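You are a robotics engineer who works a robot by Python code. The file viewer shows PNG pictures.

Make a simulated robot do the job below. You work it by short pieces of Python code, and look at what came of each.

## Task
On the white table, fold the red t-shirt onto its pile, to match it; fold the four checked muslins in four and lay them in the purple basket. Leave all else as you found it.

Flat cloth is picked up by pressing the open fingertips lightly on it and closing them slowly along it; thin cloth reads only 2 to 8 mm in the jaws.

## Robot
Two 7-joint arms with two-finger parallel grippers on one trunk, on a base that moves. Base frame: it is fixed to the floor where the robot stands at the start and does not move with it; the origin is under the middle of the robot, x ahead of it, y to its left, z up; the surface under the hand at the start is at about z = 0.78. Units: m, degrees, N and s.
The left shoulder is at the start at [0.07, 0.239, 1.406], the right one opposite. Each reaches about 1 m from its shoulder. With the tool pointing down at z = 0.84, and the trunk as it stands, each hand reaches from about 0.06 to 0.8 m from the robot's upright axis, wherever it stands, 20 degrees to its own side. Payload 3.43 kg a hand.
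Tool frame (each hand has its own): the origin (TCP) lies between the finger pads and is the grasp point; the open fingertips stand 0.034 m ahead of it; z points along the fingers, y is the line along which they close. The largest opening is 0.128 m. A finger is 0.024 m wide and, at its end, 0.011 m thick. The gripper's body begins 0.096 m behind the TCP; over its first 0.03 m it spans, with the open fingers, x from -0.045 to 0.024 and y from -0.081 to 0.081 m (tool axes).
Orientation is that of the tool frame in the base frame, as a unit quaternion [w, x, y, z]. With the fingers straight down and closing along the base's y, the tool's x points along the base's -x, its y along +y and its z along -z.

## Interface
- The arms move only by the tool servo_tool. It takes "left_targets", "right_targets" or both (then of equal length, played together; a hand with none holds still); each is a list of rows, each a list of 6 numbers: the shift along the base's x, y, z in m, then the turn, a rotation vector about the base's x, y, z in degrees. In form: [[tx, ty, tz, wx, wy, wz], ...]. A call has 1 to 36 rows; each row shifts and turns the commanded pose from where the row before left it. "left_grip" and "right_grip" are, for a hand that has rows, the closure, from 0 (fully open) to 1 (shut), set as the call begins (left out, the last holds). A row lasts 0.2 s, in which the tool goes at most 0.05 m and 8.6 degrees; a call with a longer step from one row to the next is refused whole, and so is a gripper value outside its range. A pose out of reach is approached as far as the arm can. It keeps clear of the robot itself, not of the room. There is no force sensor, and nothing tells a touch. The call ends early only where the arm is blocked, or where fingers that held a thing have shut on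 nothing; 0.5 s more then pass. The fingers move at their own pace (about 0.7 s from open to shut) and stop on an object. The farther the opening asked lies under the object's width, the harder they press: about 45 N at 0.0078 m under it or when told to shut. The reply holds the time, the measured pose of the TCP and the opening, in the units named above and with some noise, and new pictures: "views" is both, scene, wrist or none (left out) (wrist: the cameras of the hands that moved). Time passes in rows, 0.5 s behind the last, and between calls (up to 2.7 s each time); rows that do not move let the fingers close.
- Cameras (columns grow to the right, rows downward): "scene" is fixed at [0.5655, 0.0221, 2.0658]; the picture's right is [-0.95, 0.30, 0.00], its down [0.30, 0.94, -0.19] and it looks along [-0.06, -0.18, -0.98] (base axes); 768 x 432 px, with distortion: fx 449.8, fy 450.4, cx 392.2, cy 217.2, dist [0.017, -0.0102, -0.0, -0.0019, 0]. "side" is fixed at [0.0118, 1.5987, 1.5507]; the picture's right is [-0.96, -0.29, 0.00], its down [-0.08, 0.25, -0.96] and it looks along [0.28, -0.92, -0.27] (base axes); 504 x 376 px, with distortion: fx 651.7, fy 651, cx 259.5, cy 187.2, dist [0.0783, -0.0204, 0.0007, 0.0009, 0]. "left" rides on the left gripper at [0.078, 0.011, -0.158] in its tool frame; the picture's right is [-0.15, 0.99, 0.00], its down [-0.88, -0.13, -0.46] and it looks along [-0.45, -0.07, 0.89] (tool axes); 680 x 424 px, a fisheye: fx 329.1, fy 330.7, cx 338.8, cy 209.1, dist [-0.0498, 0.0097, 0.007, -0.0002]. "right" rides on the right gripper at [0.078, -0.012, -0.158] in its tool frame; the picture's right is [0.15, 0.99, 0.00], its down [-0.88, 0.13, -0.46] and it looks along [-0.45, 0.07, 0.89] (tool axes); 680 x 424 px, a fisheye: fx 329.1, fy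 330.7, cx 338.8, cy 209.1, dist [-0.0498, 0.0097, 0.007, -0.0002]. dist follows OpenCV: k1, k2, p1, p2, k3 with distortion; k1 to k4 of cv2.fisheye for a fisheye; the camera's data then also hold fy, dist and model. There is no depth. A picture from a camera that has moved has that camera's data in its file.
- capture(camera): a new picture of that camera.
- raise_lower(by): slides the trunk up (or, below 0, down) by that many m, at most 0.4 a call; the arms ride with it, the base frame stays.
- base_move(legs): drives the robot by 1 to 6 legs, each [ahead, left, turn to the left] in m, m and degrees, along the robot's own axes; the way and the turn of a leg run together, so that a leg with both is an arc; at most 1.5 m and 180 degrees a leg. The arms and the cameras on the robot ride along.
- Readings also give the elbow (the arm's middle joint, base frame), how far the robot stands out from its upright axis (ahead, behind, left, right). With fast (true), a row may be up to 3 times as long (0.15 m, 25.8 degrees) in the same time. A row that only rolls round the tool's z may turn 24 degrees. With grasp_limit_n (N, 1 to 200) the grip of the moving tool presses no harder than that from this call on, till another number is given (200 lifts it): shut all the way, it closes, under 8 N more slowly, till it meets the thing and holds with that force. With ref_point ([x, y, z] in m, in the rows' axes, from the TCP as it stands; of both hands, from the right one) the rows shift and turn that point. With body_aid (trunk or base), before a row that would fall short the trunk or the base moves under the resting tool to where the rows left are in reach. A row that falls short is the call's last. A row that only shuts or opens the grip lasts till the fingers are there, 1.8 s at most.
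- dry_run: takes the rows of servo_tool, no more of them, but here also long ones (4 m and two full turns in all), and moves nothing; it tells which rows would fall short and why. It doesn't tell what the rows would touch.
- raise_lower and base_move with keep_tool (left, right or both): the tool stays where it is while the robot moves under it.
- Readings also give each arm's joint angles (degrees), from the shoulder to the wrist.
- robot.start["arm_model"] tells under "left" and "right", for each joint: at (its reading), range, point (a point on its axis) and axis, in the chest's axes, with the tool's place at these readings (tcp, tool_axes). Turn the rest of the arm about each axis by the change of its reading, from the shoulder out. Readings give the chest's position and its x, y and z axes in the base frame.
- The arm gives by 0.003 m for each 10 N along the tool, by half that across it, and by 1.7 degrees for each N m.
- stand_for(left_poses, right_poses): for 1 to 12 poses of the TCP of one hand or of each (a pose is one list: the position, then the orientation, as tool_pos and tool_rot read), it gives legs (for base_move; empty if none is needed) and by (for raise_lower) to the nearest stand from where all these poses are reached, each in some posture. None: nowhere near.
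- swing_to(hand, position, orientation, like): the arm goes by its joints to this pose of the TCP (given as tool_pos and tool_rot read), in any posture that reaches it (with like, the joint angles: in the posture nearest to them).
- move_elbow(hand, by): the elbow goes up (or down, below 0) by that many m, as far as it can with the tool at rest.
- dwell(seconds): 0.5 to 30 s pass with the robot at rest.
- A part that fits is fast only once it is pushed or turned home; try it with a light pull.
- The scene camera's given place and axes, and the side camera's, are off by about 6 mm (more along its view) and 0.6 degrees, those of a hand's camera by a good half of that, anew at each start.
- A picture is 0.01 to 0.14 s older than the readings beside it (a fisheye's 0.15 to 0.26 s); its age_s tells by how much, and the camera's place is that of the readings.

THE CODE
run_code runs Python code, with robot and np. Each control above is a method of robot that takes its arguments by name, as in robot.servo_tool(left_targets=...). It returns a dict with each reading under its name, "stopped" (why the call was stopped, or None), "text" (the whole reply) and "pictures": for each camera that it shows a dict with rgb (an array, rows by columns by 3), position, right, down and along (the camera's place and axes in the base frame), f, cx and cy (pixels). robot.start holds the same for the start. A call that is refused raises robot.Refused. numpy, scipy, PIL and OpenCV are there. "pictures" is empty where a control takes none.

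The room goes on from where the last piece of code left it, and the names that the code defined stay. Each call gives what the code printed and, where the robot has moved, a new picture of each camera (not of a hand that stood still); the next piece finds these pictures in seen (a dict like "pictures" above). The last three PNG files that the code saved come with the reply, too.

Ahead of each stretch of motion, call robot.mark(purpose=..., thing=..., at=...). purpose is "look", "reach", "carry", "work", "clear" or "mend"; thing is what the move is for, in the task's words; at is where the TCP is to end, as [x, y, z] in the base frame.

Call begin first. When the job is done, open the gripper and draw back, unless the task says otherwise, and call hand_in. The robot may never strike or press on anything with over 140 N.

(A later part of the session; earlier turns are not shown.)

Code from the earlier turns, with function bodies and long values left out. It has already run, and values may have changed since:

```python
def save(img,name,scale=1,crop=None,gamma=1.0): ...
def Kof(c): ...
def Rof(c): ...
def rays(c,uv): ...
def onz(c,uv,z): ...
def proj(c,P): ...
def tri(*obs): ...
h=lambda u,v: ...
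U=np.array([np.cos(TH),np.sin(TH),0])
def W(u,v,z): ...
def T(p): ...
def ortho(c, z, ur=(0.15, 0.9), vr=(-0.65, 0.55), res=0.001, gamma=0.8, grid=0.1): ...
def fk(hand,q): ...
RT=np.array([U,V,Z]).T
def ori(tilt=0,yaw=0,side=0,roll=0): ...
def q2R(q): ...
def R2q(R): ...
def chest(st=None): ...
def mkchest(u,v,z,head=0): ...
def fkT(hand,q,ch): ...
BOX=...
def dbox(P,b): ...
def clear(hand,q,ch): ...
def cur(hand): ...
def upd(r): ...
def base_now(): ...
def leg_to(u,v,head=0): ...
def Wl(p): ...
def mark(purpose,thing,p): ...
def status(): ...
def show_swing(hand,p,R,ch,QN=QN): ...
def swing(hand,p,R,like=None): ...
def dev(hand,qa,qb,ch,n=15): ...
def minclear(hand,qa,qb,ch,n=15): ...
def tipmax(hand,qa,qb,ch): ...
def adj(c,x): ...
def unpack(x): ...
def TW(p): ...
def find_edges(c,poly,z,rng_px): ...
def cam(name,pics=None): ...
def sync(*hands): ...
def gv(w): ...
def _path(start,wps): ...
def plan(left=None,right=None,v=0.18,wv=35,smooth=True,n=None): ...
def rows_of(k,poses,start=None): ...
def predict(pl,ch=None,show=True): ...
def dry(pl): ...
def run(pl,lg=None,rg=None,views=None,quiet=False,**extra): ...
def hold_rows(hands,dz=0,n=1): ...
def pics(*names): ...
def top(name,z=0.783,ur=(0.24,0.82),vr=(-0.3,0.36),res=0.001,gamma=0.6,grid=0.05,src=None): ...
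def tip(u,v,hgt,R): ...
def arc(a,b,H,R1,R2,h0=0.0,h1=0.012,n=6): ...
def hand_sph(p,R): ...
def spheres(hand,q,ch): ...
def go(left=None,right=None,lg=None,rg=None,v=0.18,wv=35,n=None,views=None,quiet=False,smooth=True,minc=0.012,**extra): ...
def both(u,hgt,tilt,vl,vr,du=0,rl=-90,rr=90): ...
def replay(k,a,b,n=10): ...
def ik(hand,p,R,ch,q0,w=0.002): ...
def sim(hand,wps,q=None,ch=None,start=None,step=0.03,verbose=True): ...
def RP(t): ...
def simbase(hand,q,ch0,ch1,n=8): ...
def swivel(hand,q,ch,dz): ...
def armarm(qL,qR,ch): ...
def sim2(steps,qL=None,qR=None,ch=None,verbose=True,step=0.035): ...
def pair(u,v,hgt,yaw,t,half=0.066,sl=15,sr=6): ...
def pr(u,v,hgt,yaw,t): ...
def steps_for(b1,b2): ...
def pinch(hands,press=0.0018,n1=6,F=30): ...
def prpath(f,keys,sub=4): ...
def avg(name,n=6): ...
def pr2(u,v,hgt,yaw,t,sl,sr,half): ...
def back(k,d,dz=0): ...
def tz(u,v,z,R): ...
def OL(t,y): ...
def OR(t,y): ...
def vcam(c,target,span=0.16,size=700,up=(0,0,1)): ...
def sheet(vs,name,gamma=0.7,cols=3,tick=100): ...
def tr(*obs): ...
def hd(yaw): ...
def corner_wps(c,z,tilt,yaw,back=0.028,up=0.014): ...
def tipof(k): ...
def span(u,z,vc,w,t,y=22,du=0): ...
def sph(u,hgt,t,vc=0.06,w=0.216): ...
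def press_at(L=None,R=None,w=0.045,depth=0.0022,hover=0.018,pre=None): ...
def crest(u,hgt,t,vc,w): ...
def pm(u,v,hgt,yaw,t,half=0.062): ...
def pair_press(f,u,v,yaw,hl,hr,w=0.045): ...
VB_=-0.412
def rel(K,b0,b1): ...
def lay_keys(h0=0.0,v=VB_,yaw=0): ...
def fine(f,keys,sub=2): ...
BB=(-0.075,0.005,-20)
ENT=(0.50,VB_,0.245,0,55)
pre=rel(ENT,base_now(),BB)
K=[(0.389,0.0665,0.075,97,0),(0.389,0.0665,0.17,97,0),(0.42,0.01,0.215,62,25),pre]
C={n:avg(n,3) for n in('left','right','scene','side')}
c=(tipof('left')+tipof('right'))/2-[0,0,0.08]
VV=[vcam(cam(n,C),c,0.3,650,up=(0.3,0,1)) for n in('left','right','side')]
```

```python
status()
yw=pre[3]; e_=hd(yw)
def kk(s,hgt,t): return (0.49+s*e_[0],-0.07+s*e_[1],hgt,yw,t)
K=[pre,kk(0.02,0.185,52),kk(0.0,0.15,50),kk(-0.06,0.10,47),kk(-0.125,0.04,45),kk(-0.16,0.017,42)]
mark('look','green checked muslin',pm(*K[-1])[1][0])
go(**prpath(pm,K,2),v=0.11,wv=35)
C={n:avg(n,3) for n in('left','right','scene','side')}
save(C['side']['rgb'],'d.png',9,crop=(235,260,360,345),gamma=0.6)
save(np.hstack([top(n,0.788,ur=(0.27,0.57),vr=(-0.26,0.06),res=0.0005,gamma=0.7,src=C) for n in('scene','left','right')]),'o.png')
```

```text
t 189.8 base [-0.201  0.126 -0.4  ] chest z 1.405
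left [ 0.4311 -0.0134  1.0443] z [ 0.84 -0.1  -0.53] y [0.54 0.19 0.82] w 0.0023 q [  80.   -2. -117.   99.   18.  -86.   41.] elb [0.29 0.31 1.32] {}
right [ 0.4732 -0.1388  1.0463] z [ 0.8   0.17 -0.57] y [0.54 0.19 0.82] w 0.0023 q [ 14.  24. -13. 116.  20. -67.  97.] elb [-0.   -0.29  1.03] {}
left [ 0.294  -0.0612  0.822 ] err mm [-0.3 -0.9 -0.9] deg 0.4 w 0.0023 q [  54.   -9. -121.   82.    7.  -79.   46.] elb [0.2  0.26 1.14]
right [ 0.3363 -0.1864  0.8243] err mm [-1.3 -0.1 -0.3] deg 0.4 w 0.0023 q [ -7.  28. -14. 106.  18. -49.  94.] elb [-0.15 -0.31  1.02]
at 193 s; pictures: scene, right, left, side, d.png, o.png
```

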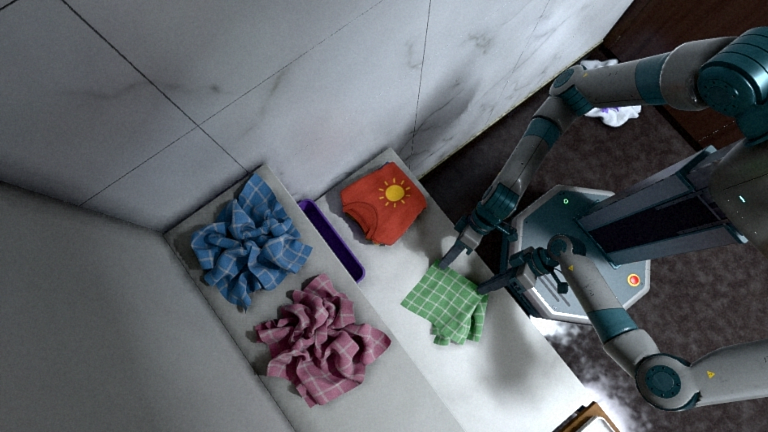

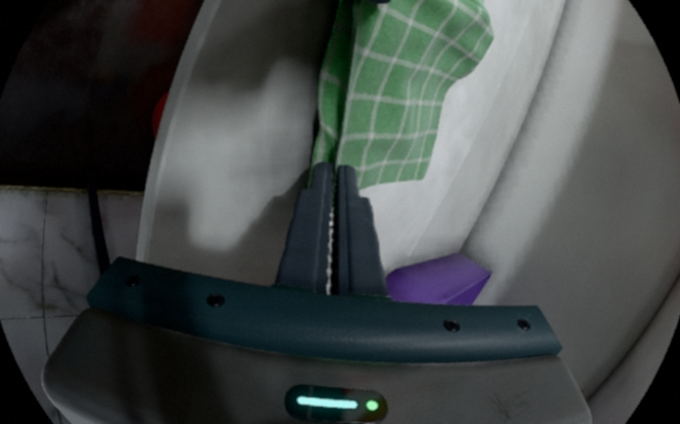

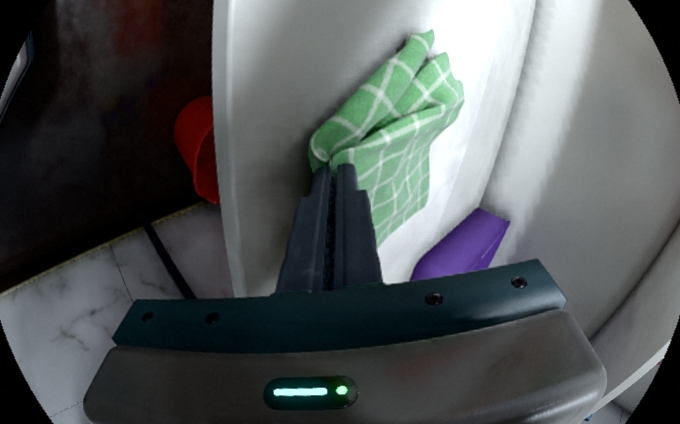

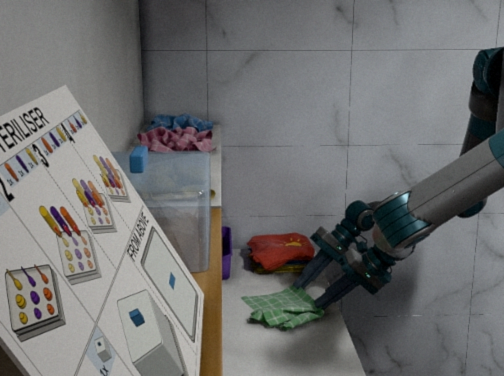

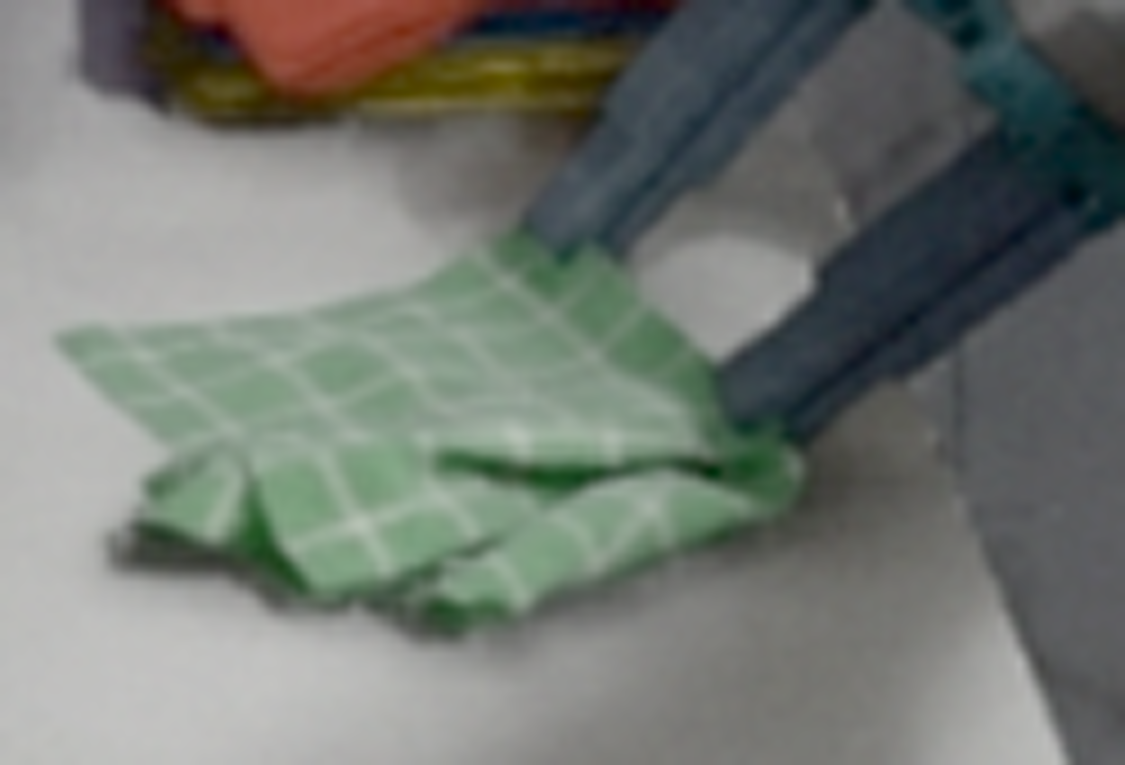

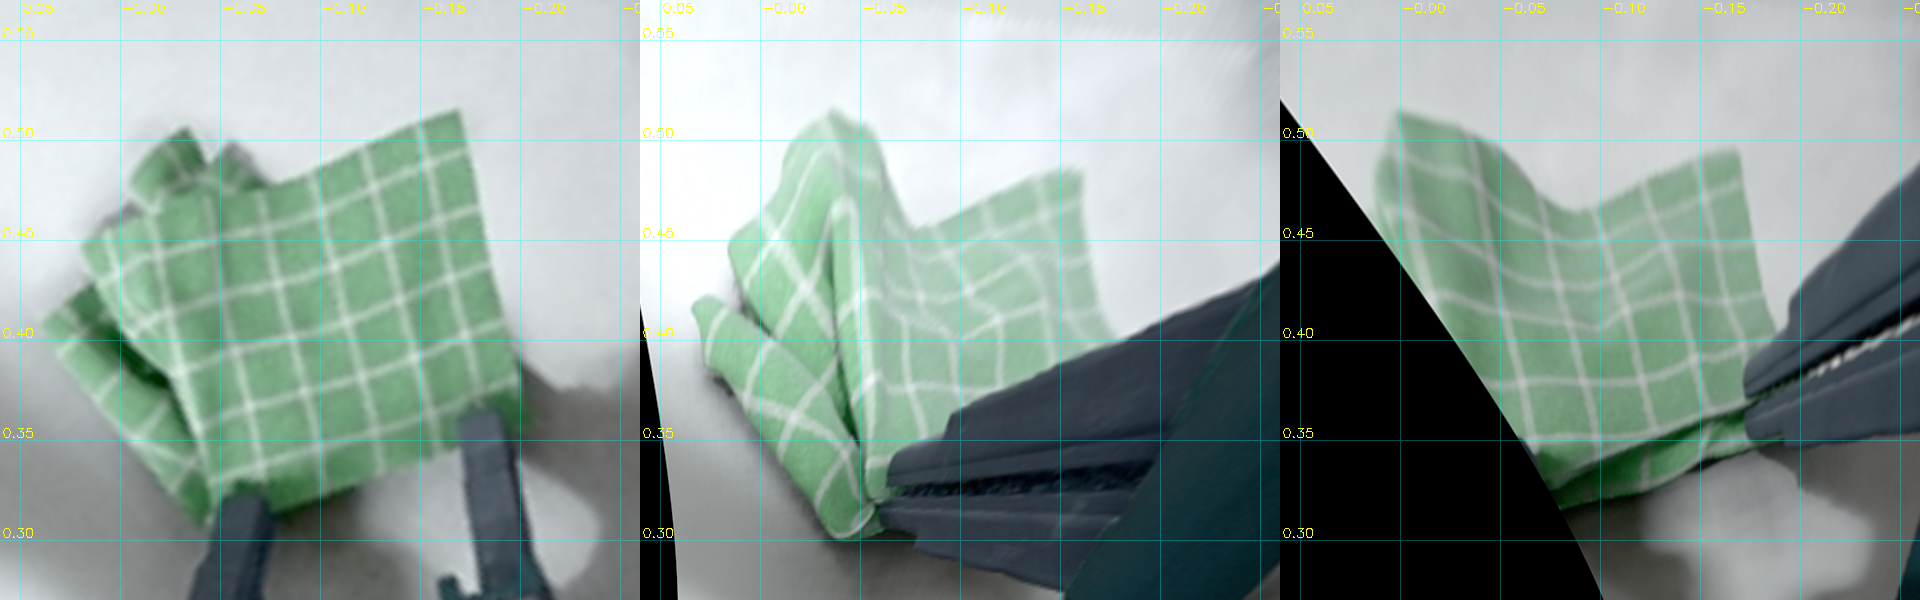

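```python
import inspect,time
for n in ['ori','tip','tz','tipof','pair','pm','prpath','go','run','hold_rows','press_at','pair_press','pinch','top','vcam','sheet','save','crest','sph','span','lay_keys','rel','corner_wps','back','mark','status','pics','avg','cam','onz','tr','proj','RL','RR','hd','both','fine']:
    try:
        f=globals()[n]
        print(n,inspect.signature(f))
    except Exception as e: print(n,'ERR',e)
status()
```

```text
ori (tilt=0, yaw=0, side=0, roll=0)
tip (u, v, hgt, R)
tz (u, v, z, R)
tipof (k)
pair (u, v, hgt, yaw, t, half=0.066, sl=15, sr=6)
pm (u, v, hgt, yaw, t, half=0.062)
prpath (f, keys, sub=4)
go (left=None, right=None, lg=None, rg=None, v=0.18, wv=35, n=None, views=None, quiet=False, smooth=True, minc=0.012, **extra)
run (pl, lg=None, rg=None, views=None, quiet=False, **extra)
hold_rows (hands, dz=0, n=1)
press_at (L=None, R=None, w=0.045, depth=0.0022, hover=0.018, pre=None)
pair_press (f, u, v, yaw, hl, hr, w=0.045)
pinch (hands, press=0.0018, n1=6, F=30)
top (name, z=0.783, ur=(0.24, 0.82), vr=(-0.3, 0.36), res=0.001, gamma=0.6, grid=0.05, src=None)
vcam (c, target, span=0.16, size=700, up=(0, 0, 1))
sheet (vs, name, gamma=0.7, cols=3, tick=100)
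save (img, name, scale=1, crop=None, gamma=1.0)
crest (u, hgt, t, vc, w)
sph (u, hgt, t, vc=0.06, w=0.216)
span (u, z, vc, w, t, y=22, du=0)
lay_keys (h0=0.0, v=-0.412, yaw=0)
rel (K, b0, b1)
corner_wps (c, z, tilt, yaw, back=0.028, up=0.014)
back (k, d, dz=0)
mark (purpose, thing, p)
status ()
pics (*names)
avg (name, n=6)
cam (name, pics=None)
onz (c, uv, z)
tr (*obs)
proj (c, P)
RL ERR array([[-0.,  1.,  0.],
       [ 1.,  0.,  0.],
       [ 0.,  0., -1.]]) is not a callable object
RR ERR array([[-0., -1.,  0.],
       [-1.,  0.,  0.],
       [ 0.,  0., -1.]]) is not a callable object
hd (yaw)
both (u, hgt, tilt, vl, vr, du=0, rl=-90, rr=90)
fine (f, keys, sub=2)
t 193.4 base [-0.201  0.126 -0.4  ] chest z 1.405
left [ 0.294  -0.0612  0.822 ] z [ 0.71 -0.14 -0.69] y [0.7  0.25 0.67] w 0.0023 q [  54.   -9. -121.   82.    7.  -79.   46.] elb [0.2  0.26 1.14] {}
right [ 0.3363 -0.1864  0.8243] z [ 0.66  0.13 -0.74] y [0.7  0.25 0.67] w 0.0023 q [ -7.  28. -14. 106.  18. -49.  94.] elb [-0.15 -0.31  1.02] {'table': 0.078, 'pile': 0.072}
at 193 s; pictures: none, as the robot has not moved
```

```python
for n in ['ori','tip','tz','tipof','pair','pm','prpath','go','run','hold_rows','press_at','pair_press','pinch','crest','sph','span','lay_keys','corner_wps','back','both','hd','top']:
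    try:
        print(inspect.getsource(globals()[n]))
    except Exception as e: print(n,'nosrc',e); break
S=pics('scene','left','right','side')
print(type(S), S.keys() if hasattr(S,'keys') else None)
```

```text
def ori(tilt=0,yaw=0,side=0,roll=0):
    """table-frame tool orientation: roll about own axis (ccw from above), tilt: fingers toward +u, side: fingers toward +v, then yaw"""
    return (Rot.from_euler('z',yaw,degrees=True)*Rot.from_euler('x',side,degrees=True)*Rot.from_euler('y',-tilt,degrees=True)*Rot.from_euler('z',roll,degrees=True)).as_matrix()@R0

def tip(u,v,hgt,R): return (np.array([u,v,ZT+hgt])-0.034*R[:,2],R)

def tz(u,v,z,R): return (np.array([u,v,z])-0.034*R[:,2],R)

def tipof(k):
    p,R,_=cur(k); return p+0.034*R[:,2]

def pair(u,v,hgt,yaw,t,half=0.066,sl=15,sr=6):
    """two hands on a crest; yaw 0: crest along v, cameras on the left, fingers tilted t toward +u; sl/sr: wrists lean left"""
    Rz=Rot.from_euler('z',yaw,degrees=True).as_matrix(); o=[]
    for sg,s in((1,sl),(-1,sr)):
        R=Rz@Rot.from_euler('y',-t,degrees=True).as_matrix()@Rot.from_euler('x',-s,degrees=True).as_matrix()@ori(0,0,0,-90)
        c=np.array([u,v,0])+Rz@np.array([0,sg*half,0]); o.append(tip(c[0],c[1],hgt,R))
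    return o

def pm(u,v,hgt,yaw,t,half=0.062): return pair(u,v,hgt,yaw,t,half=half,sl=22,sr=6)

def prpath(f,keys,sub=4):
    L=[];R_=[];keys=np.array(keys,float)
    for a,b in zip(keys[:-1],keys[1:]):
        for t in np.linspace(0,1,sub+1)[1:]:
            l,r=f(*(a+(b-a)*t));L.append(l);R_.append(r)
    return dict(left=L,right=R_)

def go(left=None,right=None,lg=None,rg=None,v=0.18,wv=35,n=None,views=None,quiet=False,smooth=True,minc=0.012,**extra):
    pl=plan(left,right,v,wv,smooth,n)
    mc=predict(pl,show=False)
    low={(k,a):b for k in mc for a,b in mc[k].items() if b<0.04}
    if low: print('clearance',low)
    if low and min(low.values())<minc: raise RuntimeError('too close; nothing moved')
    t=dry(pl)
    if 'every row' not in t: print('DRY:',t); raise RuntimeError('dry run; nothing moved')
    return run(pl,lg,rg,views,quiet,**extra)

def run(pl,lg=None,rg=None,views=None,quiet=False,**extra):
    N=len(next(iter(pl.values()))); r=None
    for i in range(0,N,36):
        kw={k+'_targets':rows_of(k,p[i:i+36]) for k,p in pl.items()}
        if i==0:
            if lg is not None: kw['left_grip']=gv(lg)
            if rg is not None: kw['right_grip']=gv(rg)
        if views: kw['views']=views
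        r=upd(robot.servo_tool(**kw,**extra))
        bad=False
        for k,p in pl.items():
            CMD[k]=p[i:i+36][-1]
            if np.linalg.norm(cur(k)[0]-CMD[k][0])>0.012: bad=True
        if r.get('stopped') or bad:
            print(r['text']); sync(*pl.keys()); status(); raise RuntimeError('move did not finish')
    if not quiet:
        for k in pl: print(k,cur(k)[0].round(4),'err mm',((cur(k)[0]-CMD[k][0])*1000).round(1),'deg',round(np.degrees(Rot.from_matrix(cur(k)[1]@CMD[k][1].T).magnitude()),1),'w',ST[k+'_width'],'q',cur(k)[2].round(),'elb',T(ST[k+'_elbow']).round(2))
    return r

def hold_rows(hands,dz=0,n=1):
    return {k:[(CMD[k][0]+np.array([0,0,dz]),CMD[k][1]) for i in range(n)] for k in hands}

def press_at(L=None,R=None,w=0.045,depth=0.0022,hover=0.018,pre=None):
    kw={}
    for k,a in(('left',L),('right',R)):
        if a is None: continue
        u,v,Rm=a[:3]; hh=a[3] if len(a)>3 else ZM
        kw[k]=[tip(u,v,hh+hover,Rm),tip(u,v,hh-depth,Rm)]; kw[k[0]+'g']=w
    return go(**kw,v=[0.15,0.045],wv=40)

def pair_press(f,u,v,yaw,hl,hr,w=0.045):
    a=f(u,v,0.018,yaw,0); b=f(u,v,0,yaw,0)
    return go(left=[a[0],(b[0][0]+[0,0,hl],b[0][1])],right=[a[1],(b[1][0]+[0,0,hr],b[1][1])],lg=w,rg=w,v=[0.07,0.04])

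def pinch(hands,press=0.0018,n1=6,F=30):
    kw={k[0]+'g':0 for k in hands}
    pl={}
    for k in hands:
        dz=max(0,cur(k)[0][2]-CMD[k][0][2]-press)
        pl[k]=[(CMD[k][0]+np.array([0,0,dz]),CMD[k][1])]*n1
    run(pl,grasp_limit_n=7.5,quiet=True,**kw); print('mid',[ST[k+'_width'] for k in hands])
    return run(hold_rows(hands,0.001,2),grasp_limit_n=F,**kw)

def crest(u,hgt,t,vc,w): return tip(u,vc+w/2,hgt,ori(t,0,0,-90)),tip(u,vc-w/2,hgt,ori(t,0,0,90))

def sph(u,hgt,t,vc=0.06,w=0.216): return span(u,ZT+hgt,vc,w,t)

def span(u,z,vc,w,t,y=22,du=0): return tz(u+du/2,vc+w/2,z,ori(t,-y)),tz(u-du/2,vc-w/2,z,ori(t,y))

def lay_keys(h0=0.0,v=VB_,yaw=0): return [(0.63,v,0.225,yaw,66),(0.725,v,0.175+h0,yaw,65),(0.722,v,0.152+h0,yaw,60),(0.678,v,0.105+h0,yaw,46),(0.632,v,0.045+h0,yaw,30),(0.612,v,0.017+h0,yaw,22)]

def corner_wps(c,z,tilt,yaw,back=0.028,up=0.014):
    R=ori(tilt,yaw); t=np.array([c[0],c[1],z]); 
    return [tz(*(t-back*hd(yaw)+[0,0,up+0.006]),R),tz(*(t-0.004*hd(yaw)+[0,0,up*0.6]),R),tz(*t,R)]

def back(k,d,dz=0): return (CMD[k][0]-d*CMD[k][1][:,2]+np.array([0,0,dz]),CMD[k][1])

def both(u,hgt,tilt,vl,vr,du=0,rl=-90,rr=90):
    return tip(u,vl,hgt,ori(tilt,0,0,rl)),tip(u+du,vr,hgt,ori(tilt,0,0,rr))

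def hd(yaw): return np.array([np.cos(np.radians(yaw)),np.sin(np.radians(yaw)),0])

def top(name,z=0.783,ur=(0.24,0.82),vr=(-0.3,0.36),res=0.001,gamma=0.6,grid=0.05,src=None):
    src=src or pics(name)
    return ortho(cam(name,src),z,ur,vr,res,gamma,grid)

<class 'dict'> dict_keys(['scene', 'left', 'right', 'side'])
at 193 s; pictures: none, as the robot has not moved
```

```python
save(S['scene']['rgb'],'sc.png',scale=2.2,gamma=0.8)
save(np.hstack([S['left']['rgb'],S['right']['rgb']]),'lr.png',scale=1.4,gamma=0.7)
save(top('scene',src=S,ur=(0.24,0.82),vr=(-0.56,0.36)),'tp.png',scale=1.5)
```

```text
at 193 s; pictures: sc.png, lr.png, tp.png
```

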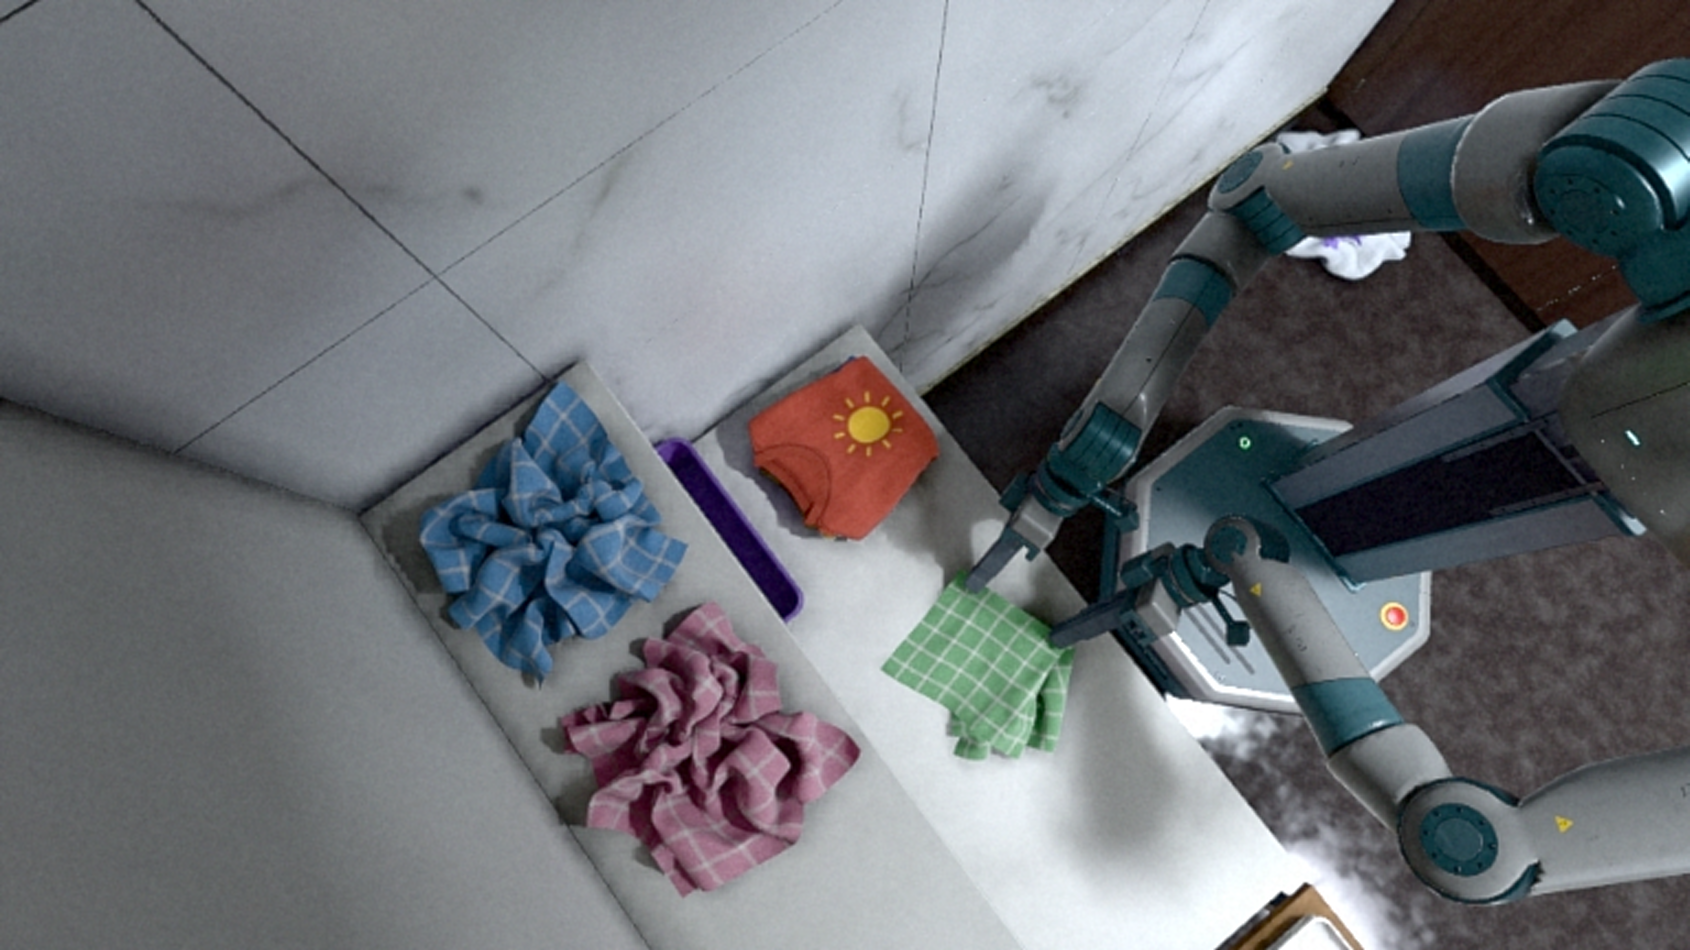

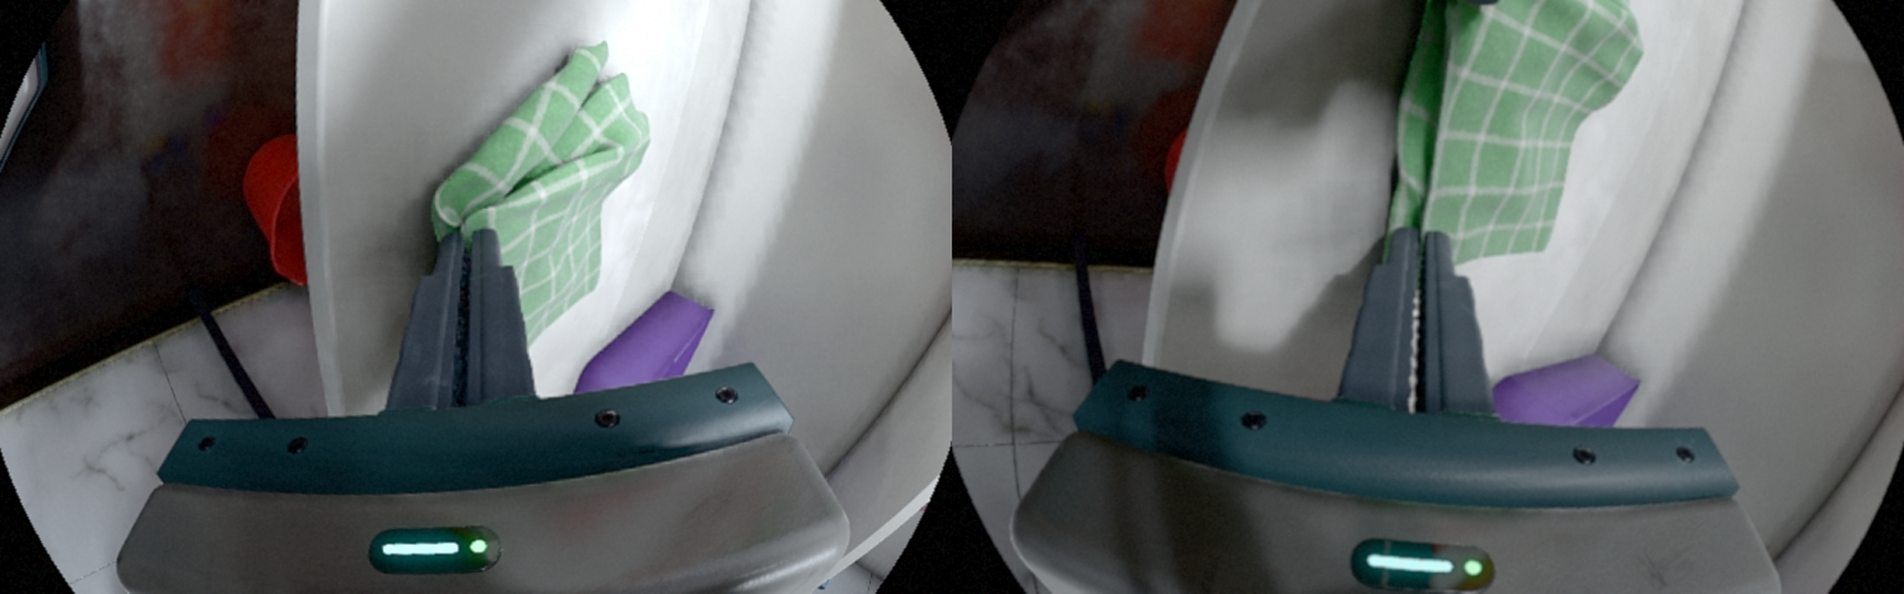

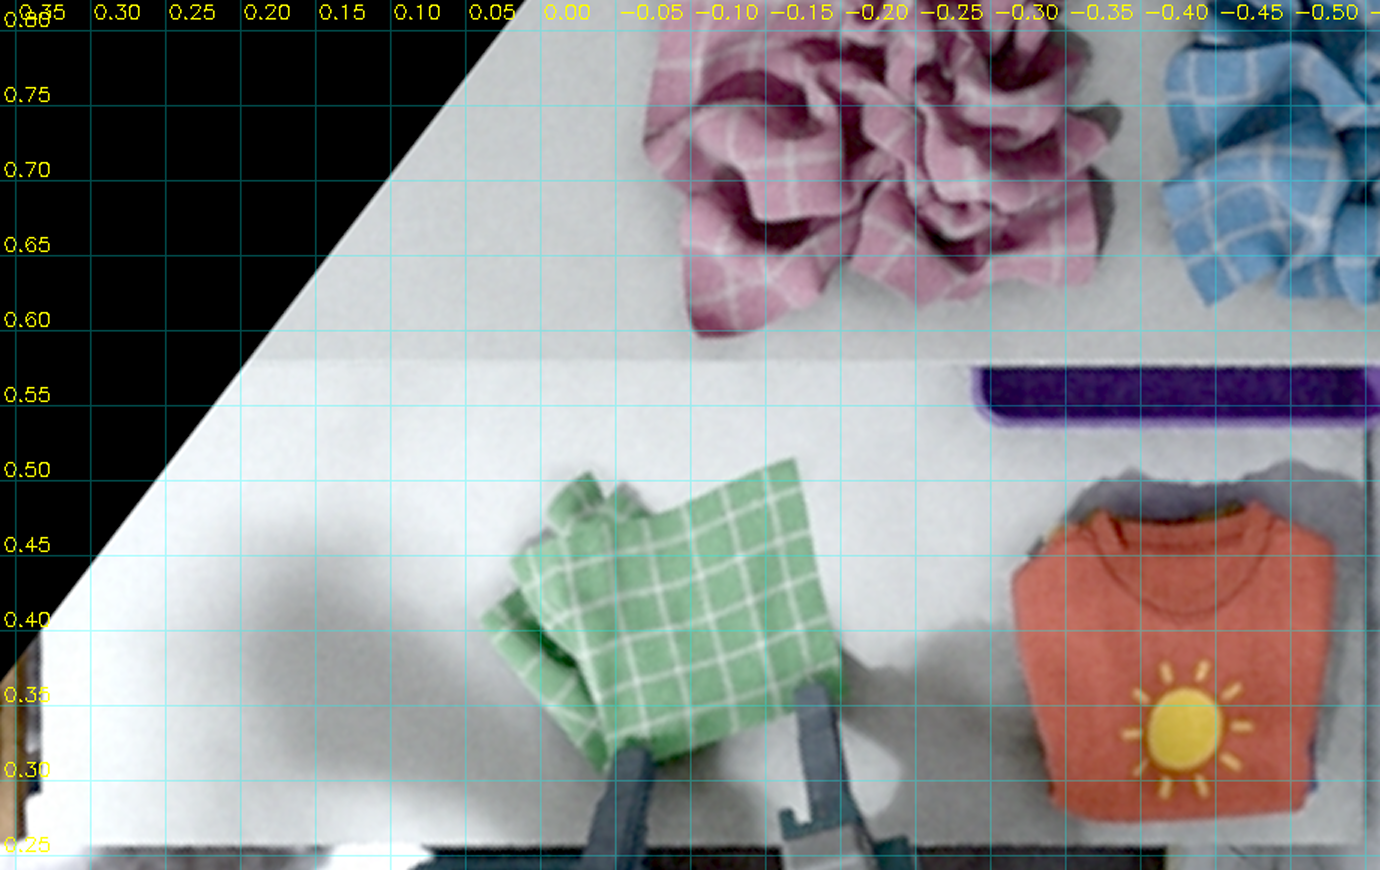

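```python
L_=[]
for n,x in list(globals().items()):
    if isinstance(x,dict) and x and all(k in('scene','side','left','right') for k in x) and all(isinstance(y,dict) and 'rgb' in y for y in x.values()):
        L_.append((n,list(x.keys()),{k:T(np.array(y['position'])).round(2).tolist() for k,y in x.items() if k in('left','right')}))
for l in L_: print(l)
import glob,os
print([os.path.basename(f) for f in sorted(glob.glob('*.png'),key=os.path.getmtime)][-40:], os.getcwd())
print(BOX)
```

```text
('seen', ['scene', 'right', 'left', 'side'], {'right': [0.2, -0.13, 0.93], 'left': [0.18, 0.04, 0.92]})
('S', ['scene', 'left', 'right', 'side'], {'left': [0.18, 0.04, 0.92], 'right': [0.2, -0.13, 0.93]})
('P0', ['scene', 'right', 'left', 'side'], {'right': [0.16, -0.26, 1.61], 'left': [0.45, 0.07, 1.58]})
('P1', ['scene', 'right', 'left', 'side'], {'right': [0.21, 0.06, 1.61], 'left': [0.37, 0.47, 1.58]})
('P2', ['scene', 'right', 'left', 'side'], {'right': [0.24, 0.03, 1.06], 'left': [0.37, 0.47, 1.58]})
('P3', ['scene', 'right', 'left', 'side'], {'right': [0.24, -0.12, 1.06], 'left': [0.37, 0.33, 1.58]})
('P4', ['scene', 'right', 'left', 'side'], {'right': [0.24, -0.12, 1.06], 'left': [0.19, 0.16, 1.05]})
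('C', ['left', 'right', 'scene', 'side'], {'left': [0.18, 0.04, 0.92], 'right': [0.2, -0.13, 0.93]})
('PILE0', ['scene', 'right', 'left', 'side'], {'right': [0.21, 0.06, 1.61], 'left': [0.37, 0.47, 1.58]})
('G0', ['left', 'right', 'scene'], {'left': [0.44, 0.18, 1.4], 'right': [0.44, -0.17, 1.4]})
['p.png', 'm.png', 'r.png', 'w.png', 'l.png', 's.png', 'v.png', 'd.png', 'o.png', 'sc.png', 'lr.png', 'tp.png'] /workdir/runs/start0
{'shelf': ((0.563, -0.6, 1.17), (0.9, 2.0, 1.2)), 'back': ((0.8, -1, 0), (1.2, 2, 3)), 'wall': ((-2, -1, 0), (1, -0.553, 3)), 'table': ((0.26, -0.6, 0.73), (0.9, 2, 0.778)), 'lid': ((0.57, 0.38, 1.2), (0.8, 1.2, 1.5)), 'tray': ((0.27, 0.37, 0.7), (0.8, 1.0, 0.92)), 'basket': ((0.54, -0.545, 0.78), (0.8, -0.282, 0.857)), 'pile': ((0.28, -0.52, 0.78), (0.49, -0.31, 0.85))}
at 193 s; pictures: none, as the robot has not moved
```

```python
A={k:avg(k,8) for k in('scene','left','right','side')}
cs={k:cam(k,A) for k in A}
tg=(0.43,-0.03,0.79)
V=[vcam(cs['scene'],tg,0.26,640,up=(1,0,0)),vcam(cs['left'],tg,0.26,640),vcam(cs['side'],tg,0.26,640)]
sheet(V,'v.png',cols=3)
```

```text
at 193 s; pictures: v.png
```

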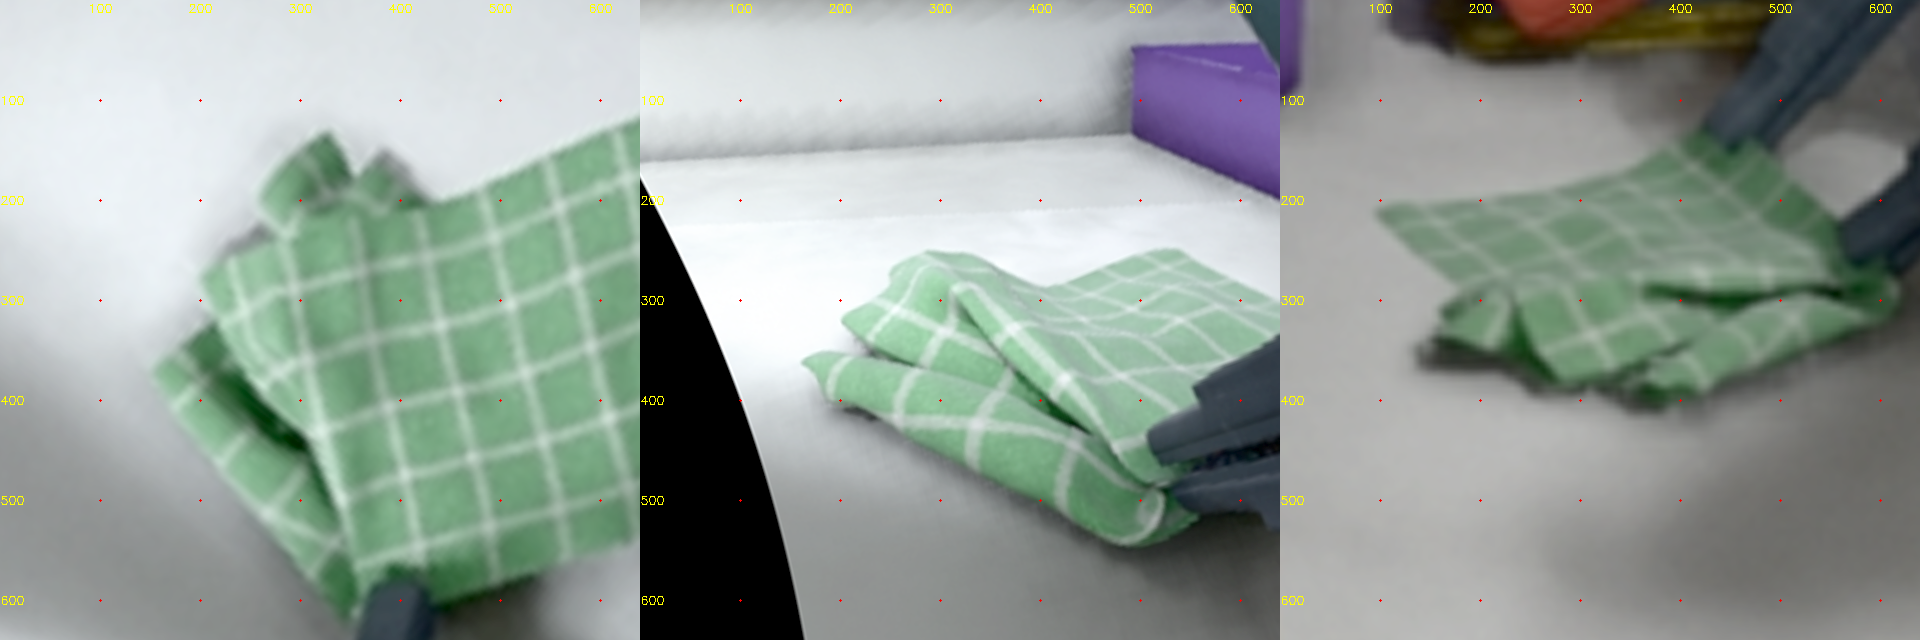

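```python
tg=(0.47,-0.15,0.785)
V=[vcam(cs['scene'],tg,0.2,640,up=(1,0,0)),vcam(cs['right'],tg,0.2,640),vcam(cs['left'],tg,0.2,640)]
sheet(V,'v.png',cols=3)
Ac=np.array([0.514,-0.168]); d=hd(-31)[:2]
pA=Ac-0.02*d
RA=ori(25,-31)
q,w=sim2([('m',back('left',0.04,0.02),back('right',0.04,0.02)),('m',tip(0.40,-0.06,0.05,ori(30,-15,0,-45)),tip(0.33,-0.27,0.14,ori(30,10,0,-45))),('m',tip(pA[0],pA[1],0.0,RA),tip(0.33,-0.3,0.16,ori(25,10,0,0))),('m',tip(0.47,-0.0,0.16,ori(35,-25)),None),('m',None,tip(0.48,-0.14,0,ori(25,-10)))])
print(w)
```

```text
Traceback (most recent call last):
  File "code86", line 7, in <module>
    q,w=sim2([('m',back('left',0.04,0.02),back('right',0.04,0.02)),('m',tip(0.40,-0.06,0.05,ori(30,-15,0,-45)),tip(0.33,-0.27,0.14,ori(30,10,0,-45))),('m',tip(pA[0],pA[1],0.0,RA),tip(0.33,-0.3,0.16,ori(25,10,0,0))),('m',tip(0.47,-0.0,0.16,ori(35,-25)),None),('m',None,tip(0.48,-0.14,0,ori(25,-10)))])
        ~~~~^^^^^^^^^^^^^^^^^^^^^^^^^^^^^^^^^^^^^^^^^^^^^^^^^^^^^^^^^^^^^^^^^^^^^^^^^^^^^^^^^^^^^^^^^^^^^^^^^^^^^^^^^^^^^^^^^^^^^^^^^^^^^^^^^^^^^^^^^^^^^^^^^^^^^^^^^^^^^^^^^^^^^^^^^^^^^^^^^^^^^^^^^^^^^^^^^^^^^^^^^^^^^^^^^^^^^^^^^^^^^^^^^^^^^^^^^^^^^^^^^^^^^^^^^^^^^^^^^^^^^^^^^^^^^^^^^^^^^^^^^^^^^^^^
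  File "code42", line 16, in sim2
    ch=ch or chest(); q={'left':cur('left')[2] if qL is None else np.array(qL,float),'right':cur('right')[2] if qR is None else np.array(qR,float)}; worst={}
                                ~~~^^^^^^^^
  File "code7", line 49, in cur
    return T(ST[hand+'_tool_pos']), RT.T@q2R(ST[hand+'_tool_rot']), np.array(ST[hand+'_joint angles'])
           ~^^^^^^^^^^^^^^^^^^^^^^
  File "code3", line 6, in T
    p=np.array(p,float); return np.stack([p@U,p@V,p[...,2]],-1)
                                              ~^~
TypeError: unsupported operand type(s) for *: 'float' and 'dict'
at 193 s; pictures: v.png
```

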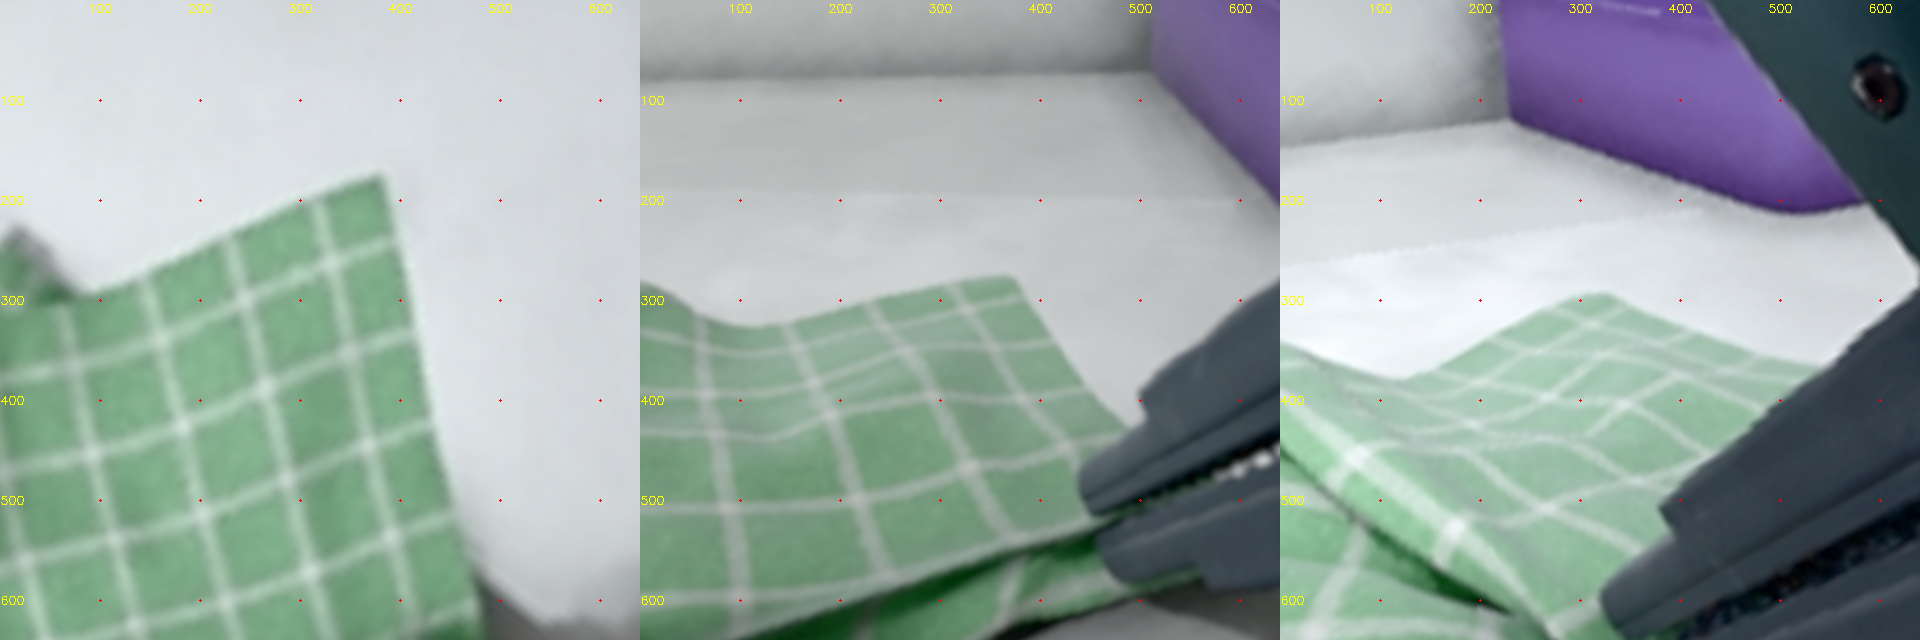

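```python
print(U); V=np.array([-U[1],U[0],0.0]); print(V, RT)
import types,dis
used=set()
def names(co):
    s={i.argval for i in dis.get_instructions(co) if i.opname=='LOAD_GLOBAL'}
    for c in co.co_consts:
        if isinstance(c,types.CodeType): s|=names(c)
    return s
for n,f in list(globals().items()):
    if isinstance(f,types.FunctionType) and f.__code__.co_filename.startswith('code'): used|=names(f.__code__)
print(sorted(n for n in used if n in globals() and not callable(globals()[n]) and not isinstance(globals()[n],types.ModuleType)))
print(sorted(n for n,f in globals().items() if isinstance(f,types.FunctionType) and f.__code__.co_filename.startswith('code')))
status()
```

```text
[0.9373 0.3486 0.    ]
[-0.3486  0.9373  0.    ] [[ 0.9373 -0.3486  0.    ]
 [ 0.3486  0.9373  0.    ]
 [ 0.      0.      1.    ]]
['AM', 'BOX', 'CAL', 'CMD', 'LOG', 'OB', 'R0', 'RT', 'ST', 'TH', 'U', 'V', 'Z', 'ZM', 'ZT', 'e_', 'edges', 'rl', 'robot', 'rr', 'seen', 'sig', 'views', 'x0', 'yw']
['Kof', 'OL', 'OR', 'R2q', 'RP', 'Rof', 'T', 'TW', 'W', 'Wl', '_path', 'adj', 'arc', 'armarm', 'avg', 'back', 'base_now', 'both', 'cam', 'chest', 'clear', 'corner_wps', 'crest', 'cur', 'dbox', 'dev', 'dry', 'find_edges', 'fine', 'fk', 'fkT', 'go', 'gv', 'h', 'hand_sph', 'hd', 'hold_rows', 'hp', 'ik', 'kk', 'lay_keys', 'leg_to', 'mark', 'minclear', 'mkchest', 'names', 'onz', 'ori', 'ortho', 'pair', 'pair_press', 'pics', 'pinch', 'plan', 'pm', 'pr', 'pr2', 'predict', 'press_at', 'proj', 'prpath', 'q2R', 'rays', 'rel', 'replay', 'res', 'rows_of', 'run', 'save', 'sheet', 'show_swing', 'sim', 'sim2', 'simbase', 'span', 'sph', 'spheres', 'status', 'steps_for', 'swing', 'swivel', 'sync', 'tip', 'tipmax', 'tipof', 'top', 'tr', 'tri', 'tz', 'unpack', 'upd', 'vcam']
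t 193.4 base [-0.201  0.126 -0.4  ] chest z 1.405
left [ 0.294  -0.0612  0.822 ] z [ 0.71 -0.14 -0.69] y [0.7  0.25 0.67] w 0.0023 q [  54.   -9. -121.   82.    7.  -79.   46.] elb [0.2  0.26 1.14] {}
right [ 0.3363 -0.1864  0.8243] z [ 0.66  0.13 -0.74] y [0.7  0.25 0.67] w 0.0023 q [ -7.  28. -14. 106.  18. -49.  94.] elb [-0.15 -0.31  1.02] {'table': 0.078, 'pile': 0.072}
at 193 s; pictures: none, as the robot has not moved
```

```python
Ac=np.array([0.514,-0.168]); pA=Ac-0.02*hd(-31)[:2]
RA=ori(25,-31)
q,w=sim2([('m',back('left',0.04,0.02),back('right',0.04,0.02)),('m',tip(0.40,-0.06,0.05,ori(30,-15,0,-45)),tip(0.33,-0.25,0.14,ori(30,10,0,-45))),('m',tip(pA[0],pA[1],0.0,RA),tip(0.33,-0.28,0.16,ori(25,10,0,0))),('m',tip(0.47,-0.0,0.16,ori(35,-25)),None),('m',None,tip(0.48,-0.14,0,ori(25,-10)))])
print(w)
```

```text
m L [ 0.27 -0.05  0.87] [  56   -8 -120   93    9  -87   46] [0.21 0.27 1.16] R [ 0.31 -0.19  0.87] [-10  31 -11 116  19 -56  97] [-0.16 -0.33  1.03] {'arms': 0.024, '_p': (4, 10)}
m L [ 0.38 -0.06  0.86] [  59   -5 -104   75   30  -67   39] [0.23 0.29 1.18] R [ 0.31 -0.25  0.95] [  3  53 -20 121  36 -70  73] [-0.09 -0.45  1.14] {'rwall': 0.028}
m L [ 0.47 -0.13  0.83] [ 54 -23 -90  26  47 -42  32] [0.18 0.16 1.18] R [ 0.32 -0.28  0.97] [ 13  63 -32 120  46 -68  33] [-0.06 -0.49  1.21] {'rwall': -0.013, '-err': -0.259}
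m L [0.45 0.01 0.97] [ 60   9 -87  89  30 -69  62] [0.24 0.39 1.2 ] R [ 0.32 -0.28  0.97] [ 13  63 -32 120  46 -68  33] [-0.06 -0.49  1.21] {'rwall': -0.013}
m L [0.45 0.01 0.97] [ 60   9 -87  89  30 -69  62] [0.24 0.39 1.2 ] R [ 0.47 -0.14  0.81] [ 28  25 -42  81  19 -70  46] [ 0.07 -0.28  1.06] {'rwall': 0.013, 'arms': 0.029, '_p': (0, 12)}
{'lshelf': 0.135, 'lback': 0.304, 'lwall': 0.365, 'ltable': 0.123, 'llid': 0.247, 'ltray': 0.189, 'lbasket': 0.171, 'lpile': 0.144, 'rshelf': 0.186, 'rback': 0.328, 'rwall': -0.013, 'rtable': 0.105, 'rlid': 0.511, 'rtray': 0.417, 'rbasket': 0.137, 'rpile': 0.086, 'arms': 0.024, 'body': 0.062, '-err': -0.259}
at 193 s; pictures: none, as the robot has not moved
```

```python
for rw in (tip(0.35,-0.2,0.06,ori(40,15,0,-60)),tip(0.35,-0.2,0.05,ori(42,20,0,-90))):
  q,w=sim2([('m',back('left',0.04,0.01),back('right',0.03,0.0)),('m',tip(0.41,-0.07,0.06,ori(33,-15,0,-45)),rw),('m',tip(pA[0],pA[1],0.0,RA),rw),('m',tip(0.45,0.04,0.14,ori(35,-25)),None),('m',None,tip(0.47,-0.10,0,ori(25,0))),('m',*sph(0.57,0.3,55,0.06,0.25))])
  print({a:b for a,b in w.items() if b<0.08})
```

```text
m L [ 0.27 -0.05  0.86] [  56   -8 -120   91    8  -86   46] [0.21 0.27 1.15] R [ 0.32 -0.19  0.85] [ -9  29 -12 111  18 -52  96] [-0.16 -0.32  1.03] {'arms': 0.02, '_p': (4, 10)}
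m L [ 0.39 -0.07  0.87] [  59   -6 -104   75   28  -67   41] [0.23 0.28 1.18] R [ 0.33 -0.21  0.87] [ -3  42 -22 112  24 -52  79] [-0.12 -0.4   1.08] {'arms': 0.022, '_p': (0, 10)}
m L [ 0.47 -0.13  0.83] [ 54 -23 -90  26  47 -42  32] [0.18 0.16 1.18] R [ 0.33 -0.21  0.87] [ -3  42 -22 112  24 -52  79] [-0.12 -0.4   1.08] {'arms': 0.039, '_p': (0, 9), '-err': -0.259}
m L [0.43 0.05 0.95] [ 58  14 -88  95  28 -68  63] [0.23 0.43 1.18] R [ 0.33 -0.21  0.87] [ -3  42 -22 112  24 -52  79] [-0.12 -0.4   1.08] {}
m L [0.43 0.05 0.95] [ 58  14 -88  95  28 -68  63] [0.23 0.43 1.18] R [ 0.46 -0.1   0.81] [ 30  27 -50  84  23 -67  42] [ 0.08 -0.29  1.07] {'arms': 0.039, '_p': (0, 12)}
m L [0.54 0.2  1.1 ] [ 64  34 -80 104  22 -55  61] [0.21 0.57 1.25] R [ 0.54 -0.08  1.1 ] [ 42  38 -45 105  32 -57  28] [ 0.12 -0.37  1.16] {}
{'lshelf': 0.048, 'rshelf': 0.048, 'rpile': 0.071, 'arms': 0.02, 'body': 0.063, '-err': -0.259}
m L [ 0.27 -0.05  0.86] [  56   -8 -120   91    8  -86   46] [0.21 0.27 1.15] R [ 0.32 -0.19  0.85] [ -9  29 -12 111  18 -52  96] [-0.16 -0.32  1.03] {'arms': 0.02, '_p': (4, 10)}
m L [ 0.39 -0.07  0.87] [  59   -6 -104   75   28  -67   41] [0.23 0.28 1.18] R [ 0.33 -0.21  0.86] [ -7  36 -13 109  32 -49  91] [-0.14 -0.37  1.05] {'arms': 0.024, '_p': (0, 10)}
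m L [ 0.47 -0.13  0.83] [ 54 -23 -90  26  47 -42  32] [0.18 0.16 1.18] R [ 0.33 -0.21  0.86] [ -7  36 -13 109  32 -49  91] [-0.14 -0.37  1.05] {'-err': -0.259}
m L [0.43 0.05 0.95] [ 58  14 -88  95  28 -68  63] [0.23 0.43 1.18] R [ 0.33 -0.21  0.86] [ -7  36 -13 109  32 -49  91] [-0.14 -0.37  1.05] {}
m L [0.43 0.05 0.95] [ 58  14 -88  95  28 -68  63] [0.23 0.43 1.18] R [ 0.46 -0.1   0.81] [ 30  27 -51  84  23 -67  43] [ 0.08 -0.29  1.08] {'arms': 0.039, '_p': (0, 12)}
m L [0.54 0.2  1.1 ] [ 64  34 -80 104  22 -55  61] [0.21 0.57 1.25] R [ 0.54 -0.08  1.1 ] [ 42  38 -46 105  32 -56  29] [ 0.12 -0.37  1.16] {}
{'lshelf': 0.048, 'rshelf': 0.048, 'rpile': 0.056, 'arms': 0.02, 'body': 0.063, '-err': -0.259}
at 193 s; pictures: none, as the robot has not moved
```

```python
K0=(0.34,-0.125,0.017,19.6,42); K1=(0.335,0.02,0.017,10,40)
mark('mend','green checked muslin',pm(*K1)[0][0])
r=go(**prpath(pm,[K0,K1],3),v=0.14)
def look(ur=(0.24,0.70),vr=(-0.28,0.36),sc=1.5,n=3,name='tp.png'):
    global SC
    SC={'scene':avg('scene',n)}
    save(top('scene',src=SC,ur=ur,vr=vr),name,scale=sc)
look()
```

```text
left [0.3015 0.0898 0.8232] err mm [-0.5 -0.3 -0.4] deg 0.2 w 0.0023 q [  59.   13. -125.  102.   -3.  -70.   44.] elb [0.22 0.43 1.17]
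right [ 0.3224 -0.0409  0.8255] err mm [-1.4  0.4  0.1] deg 0.1 w 0.0023 q [ -7.   6. -18. 109. -10. -62. 103.] elb [-0.15 -0.15  0.98]
at 195 s; pictures: scene, right, left, side, tp.png
```

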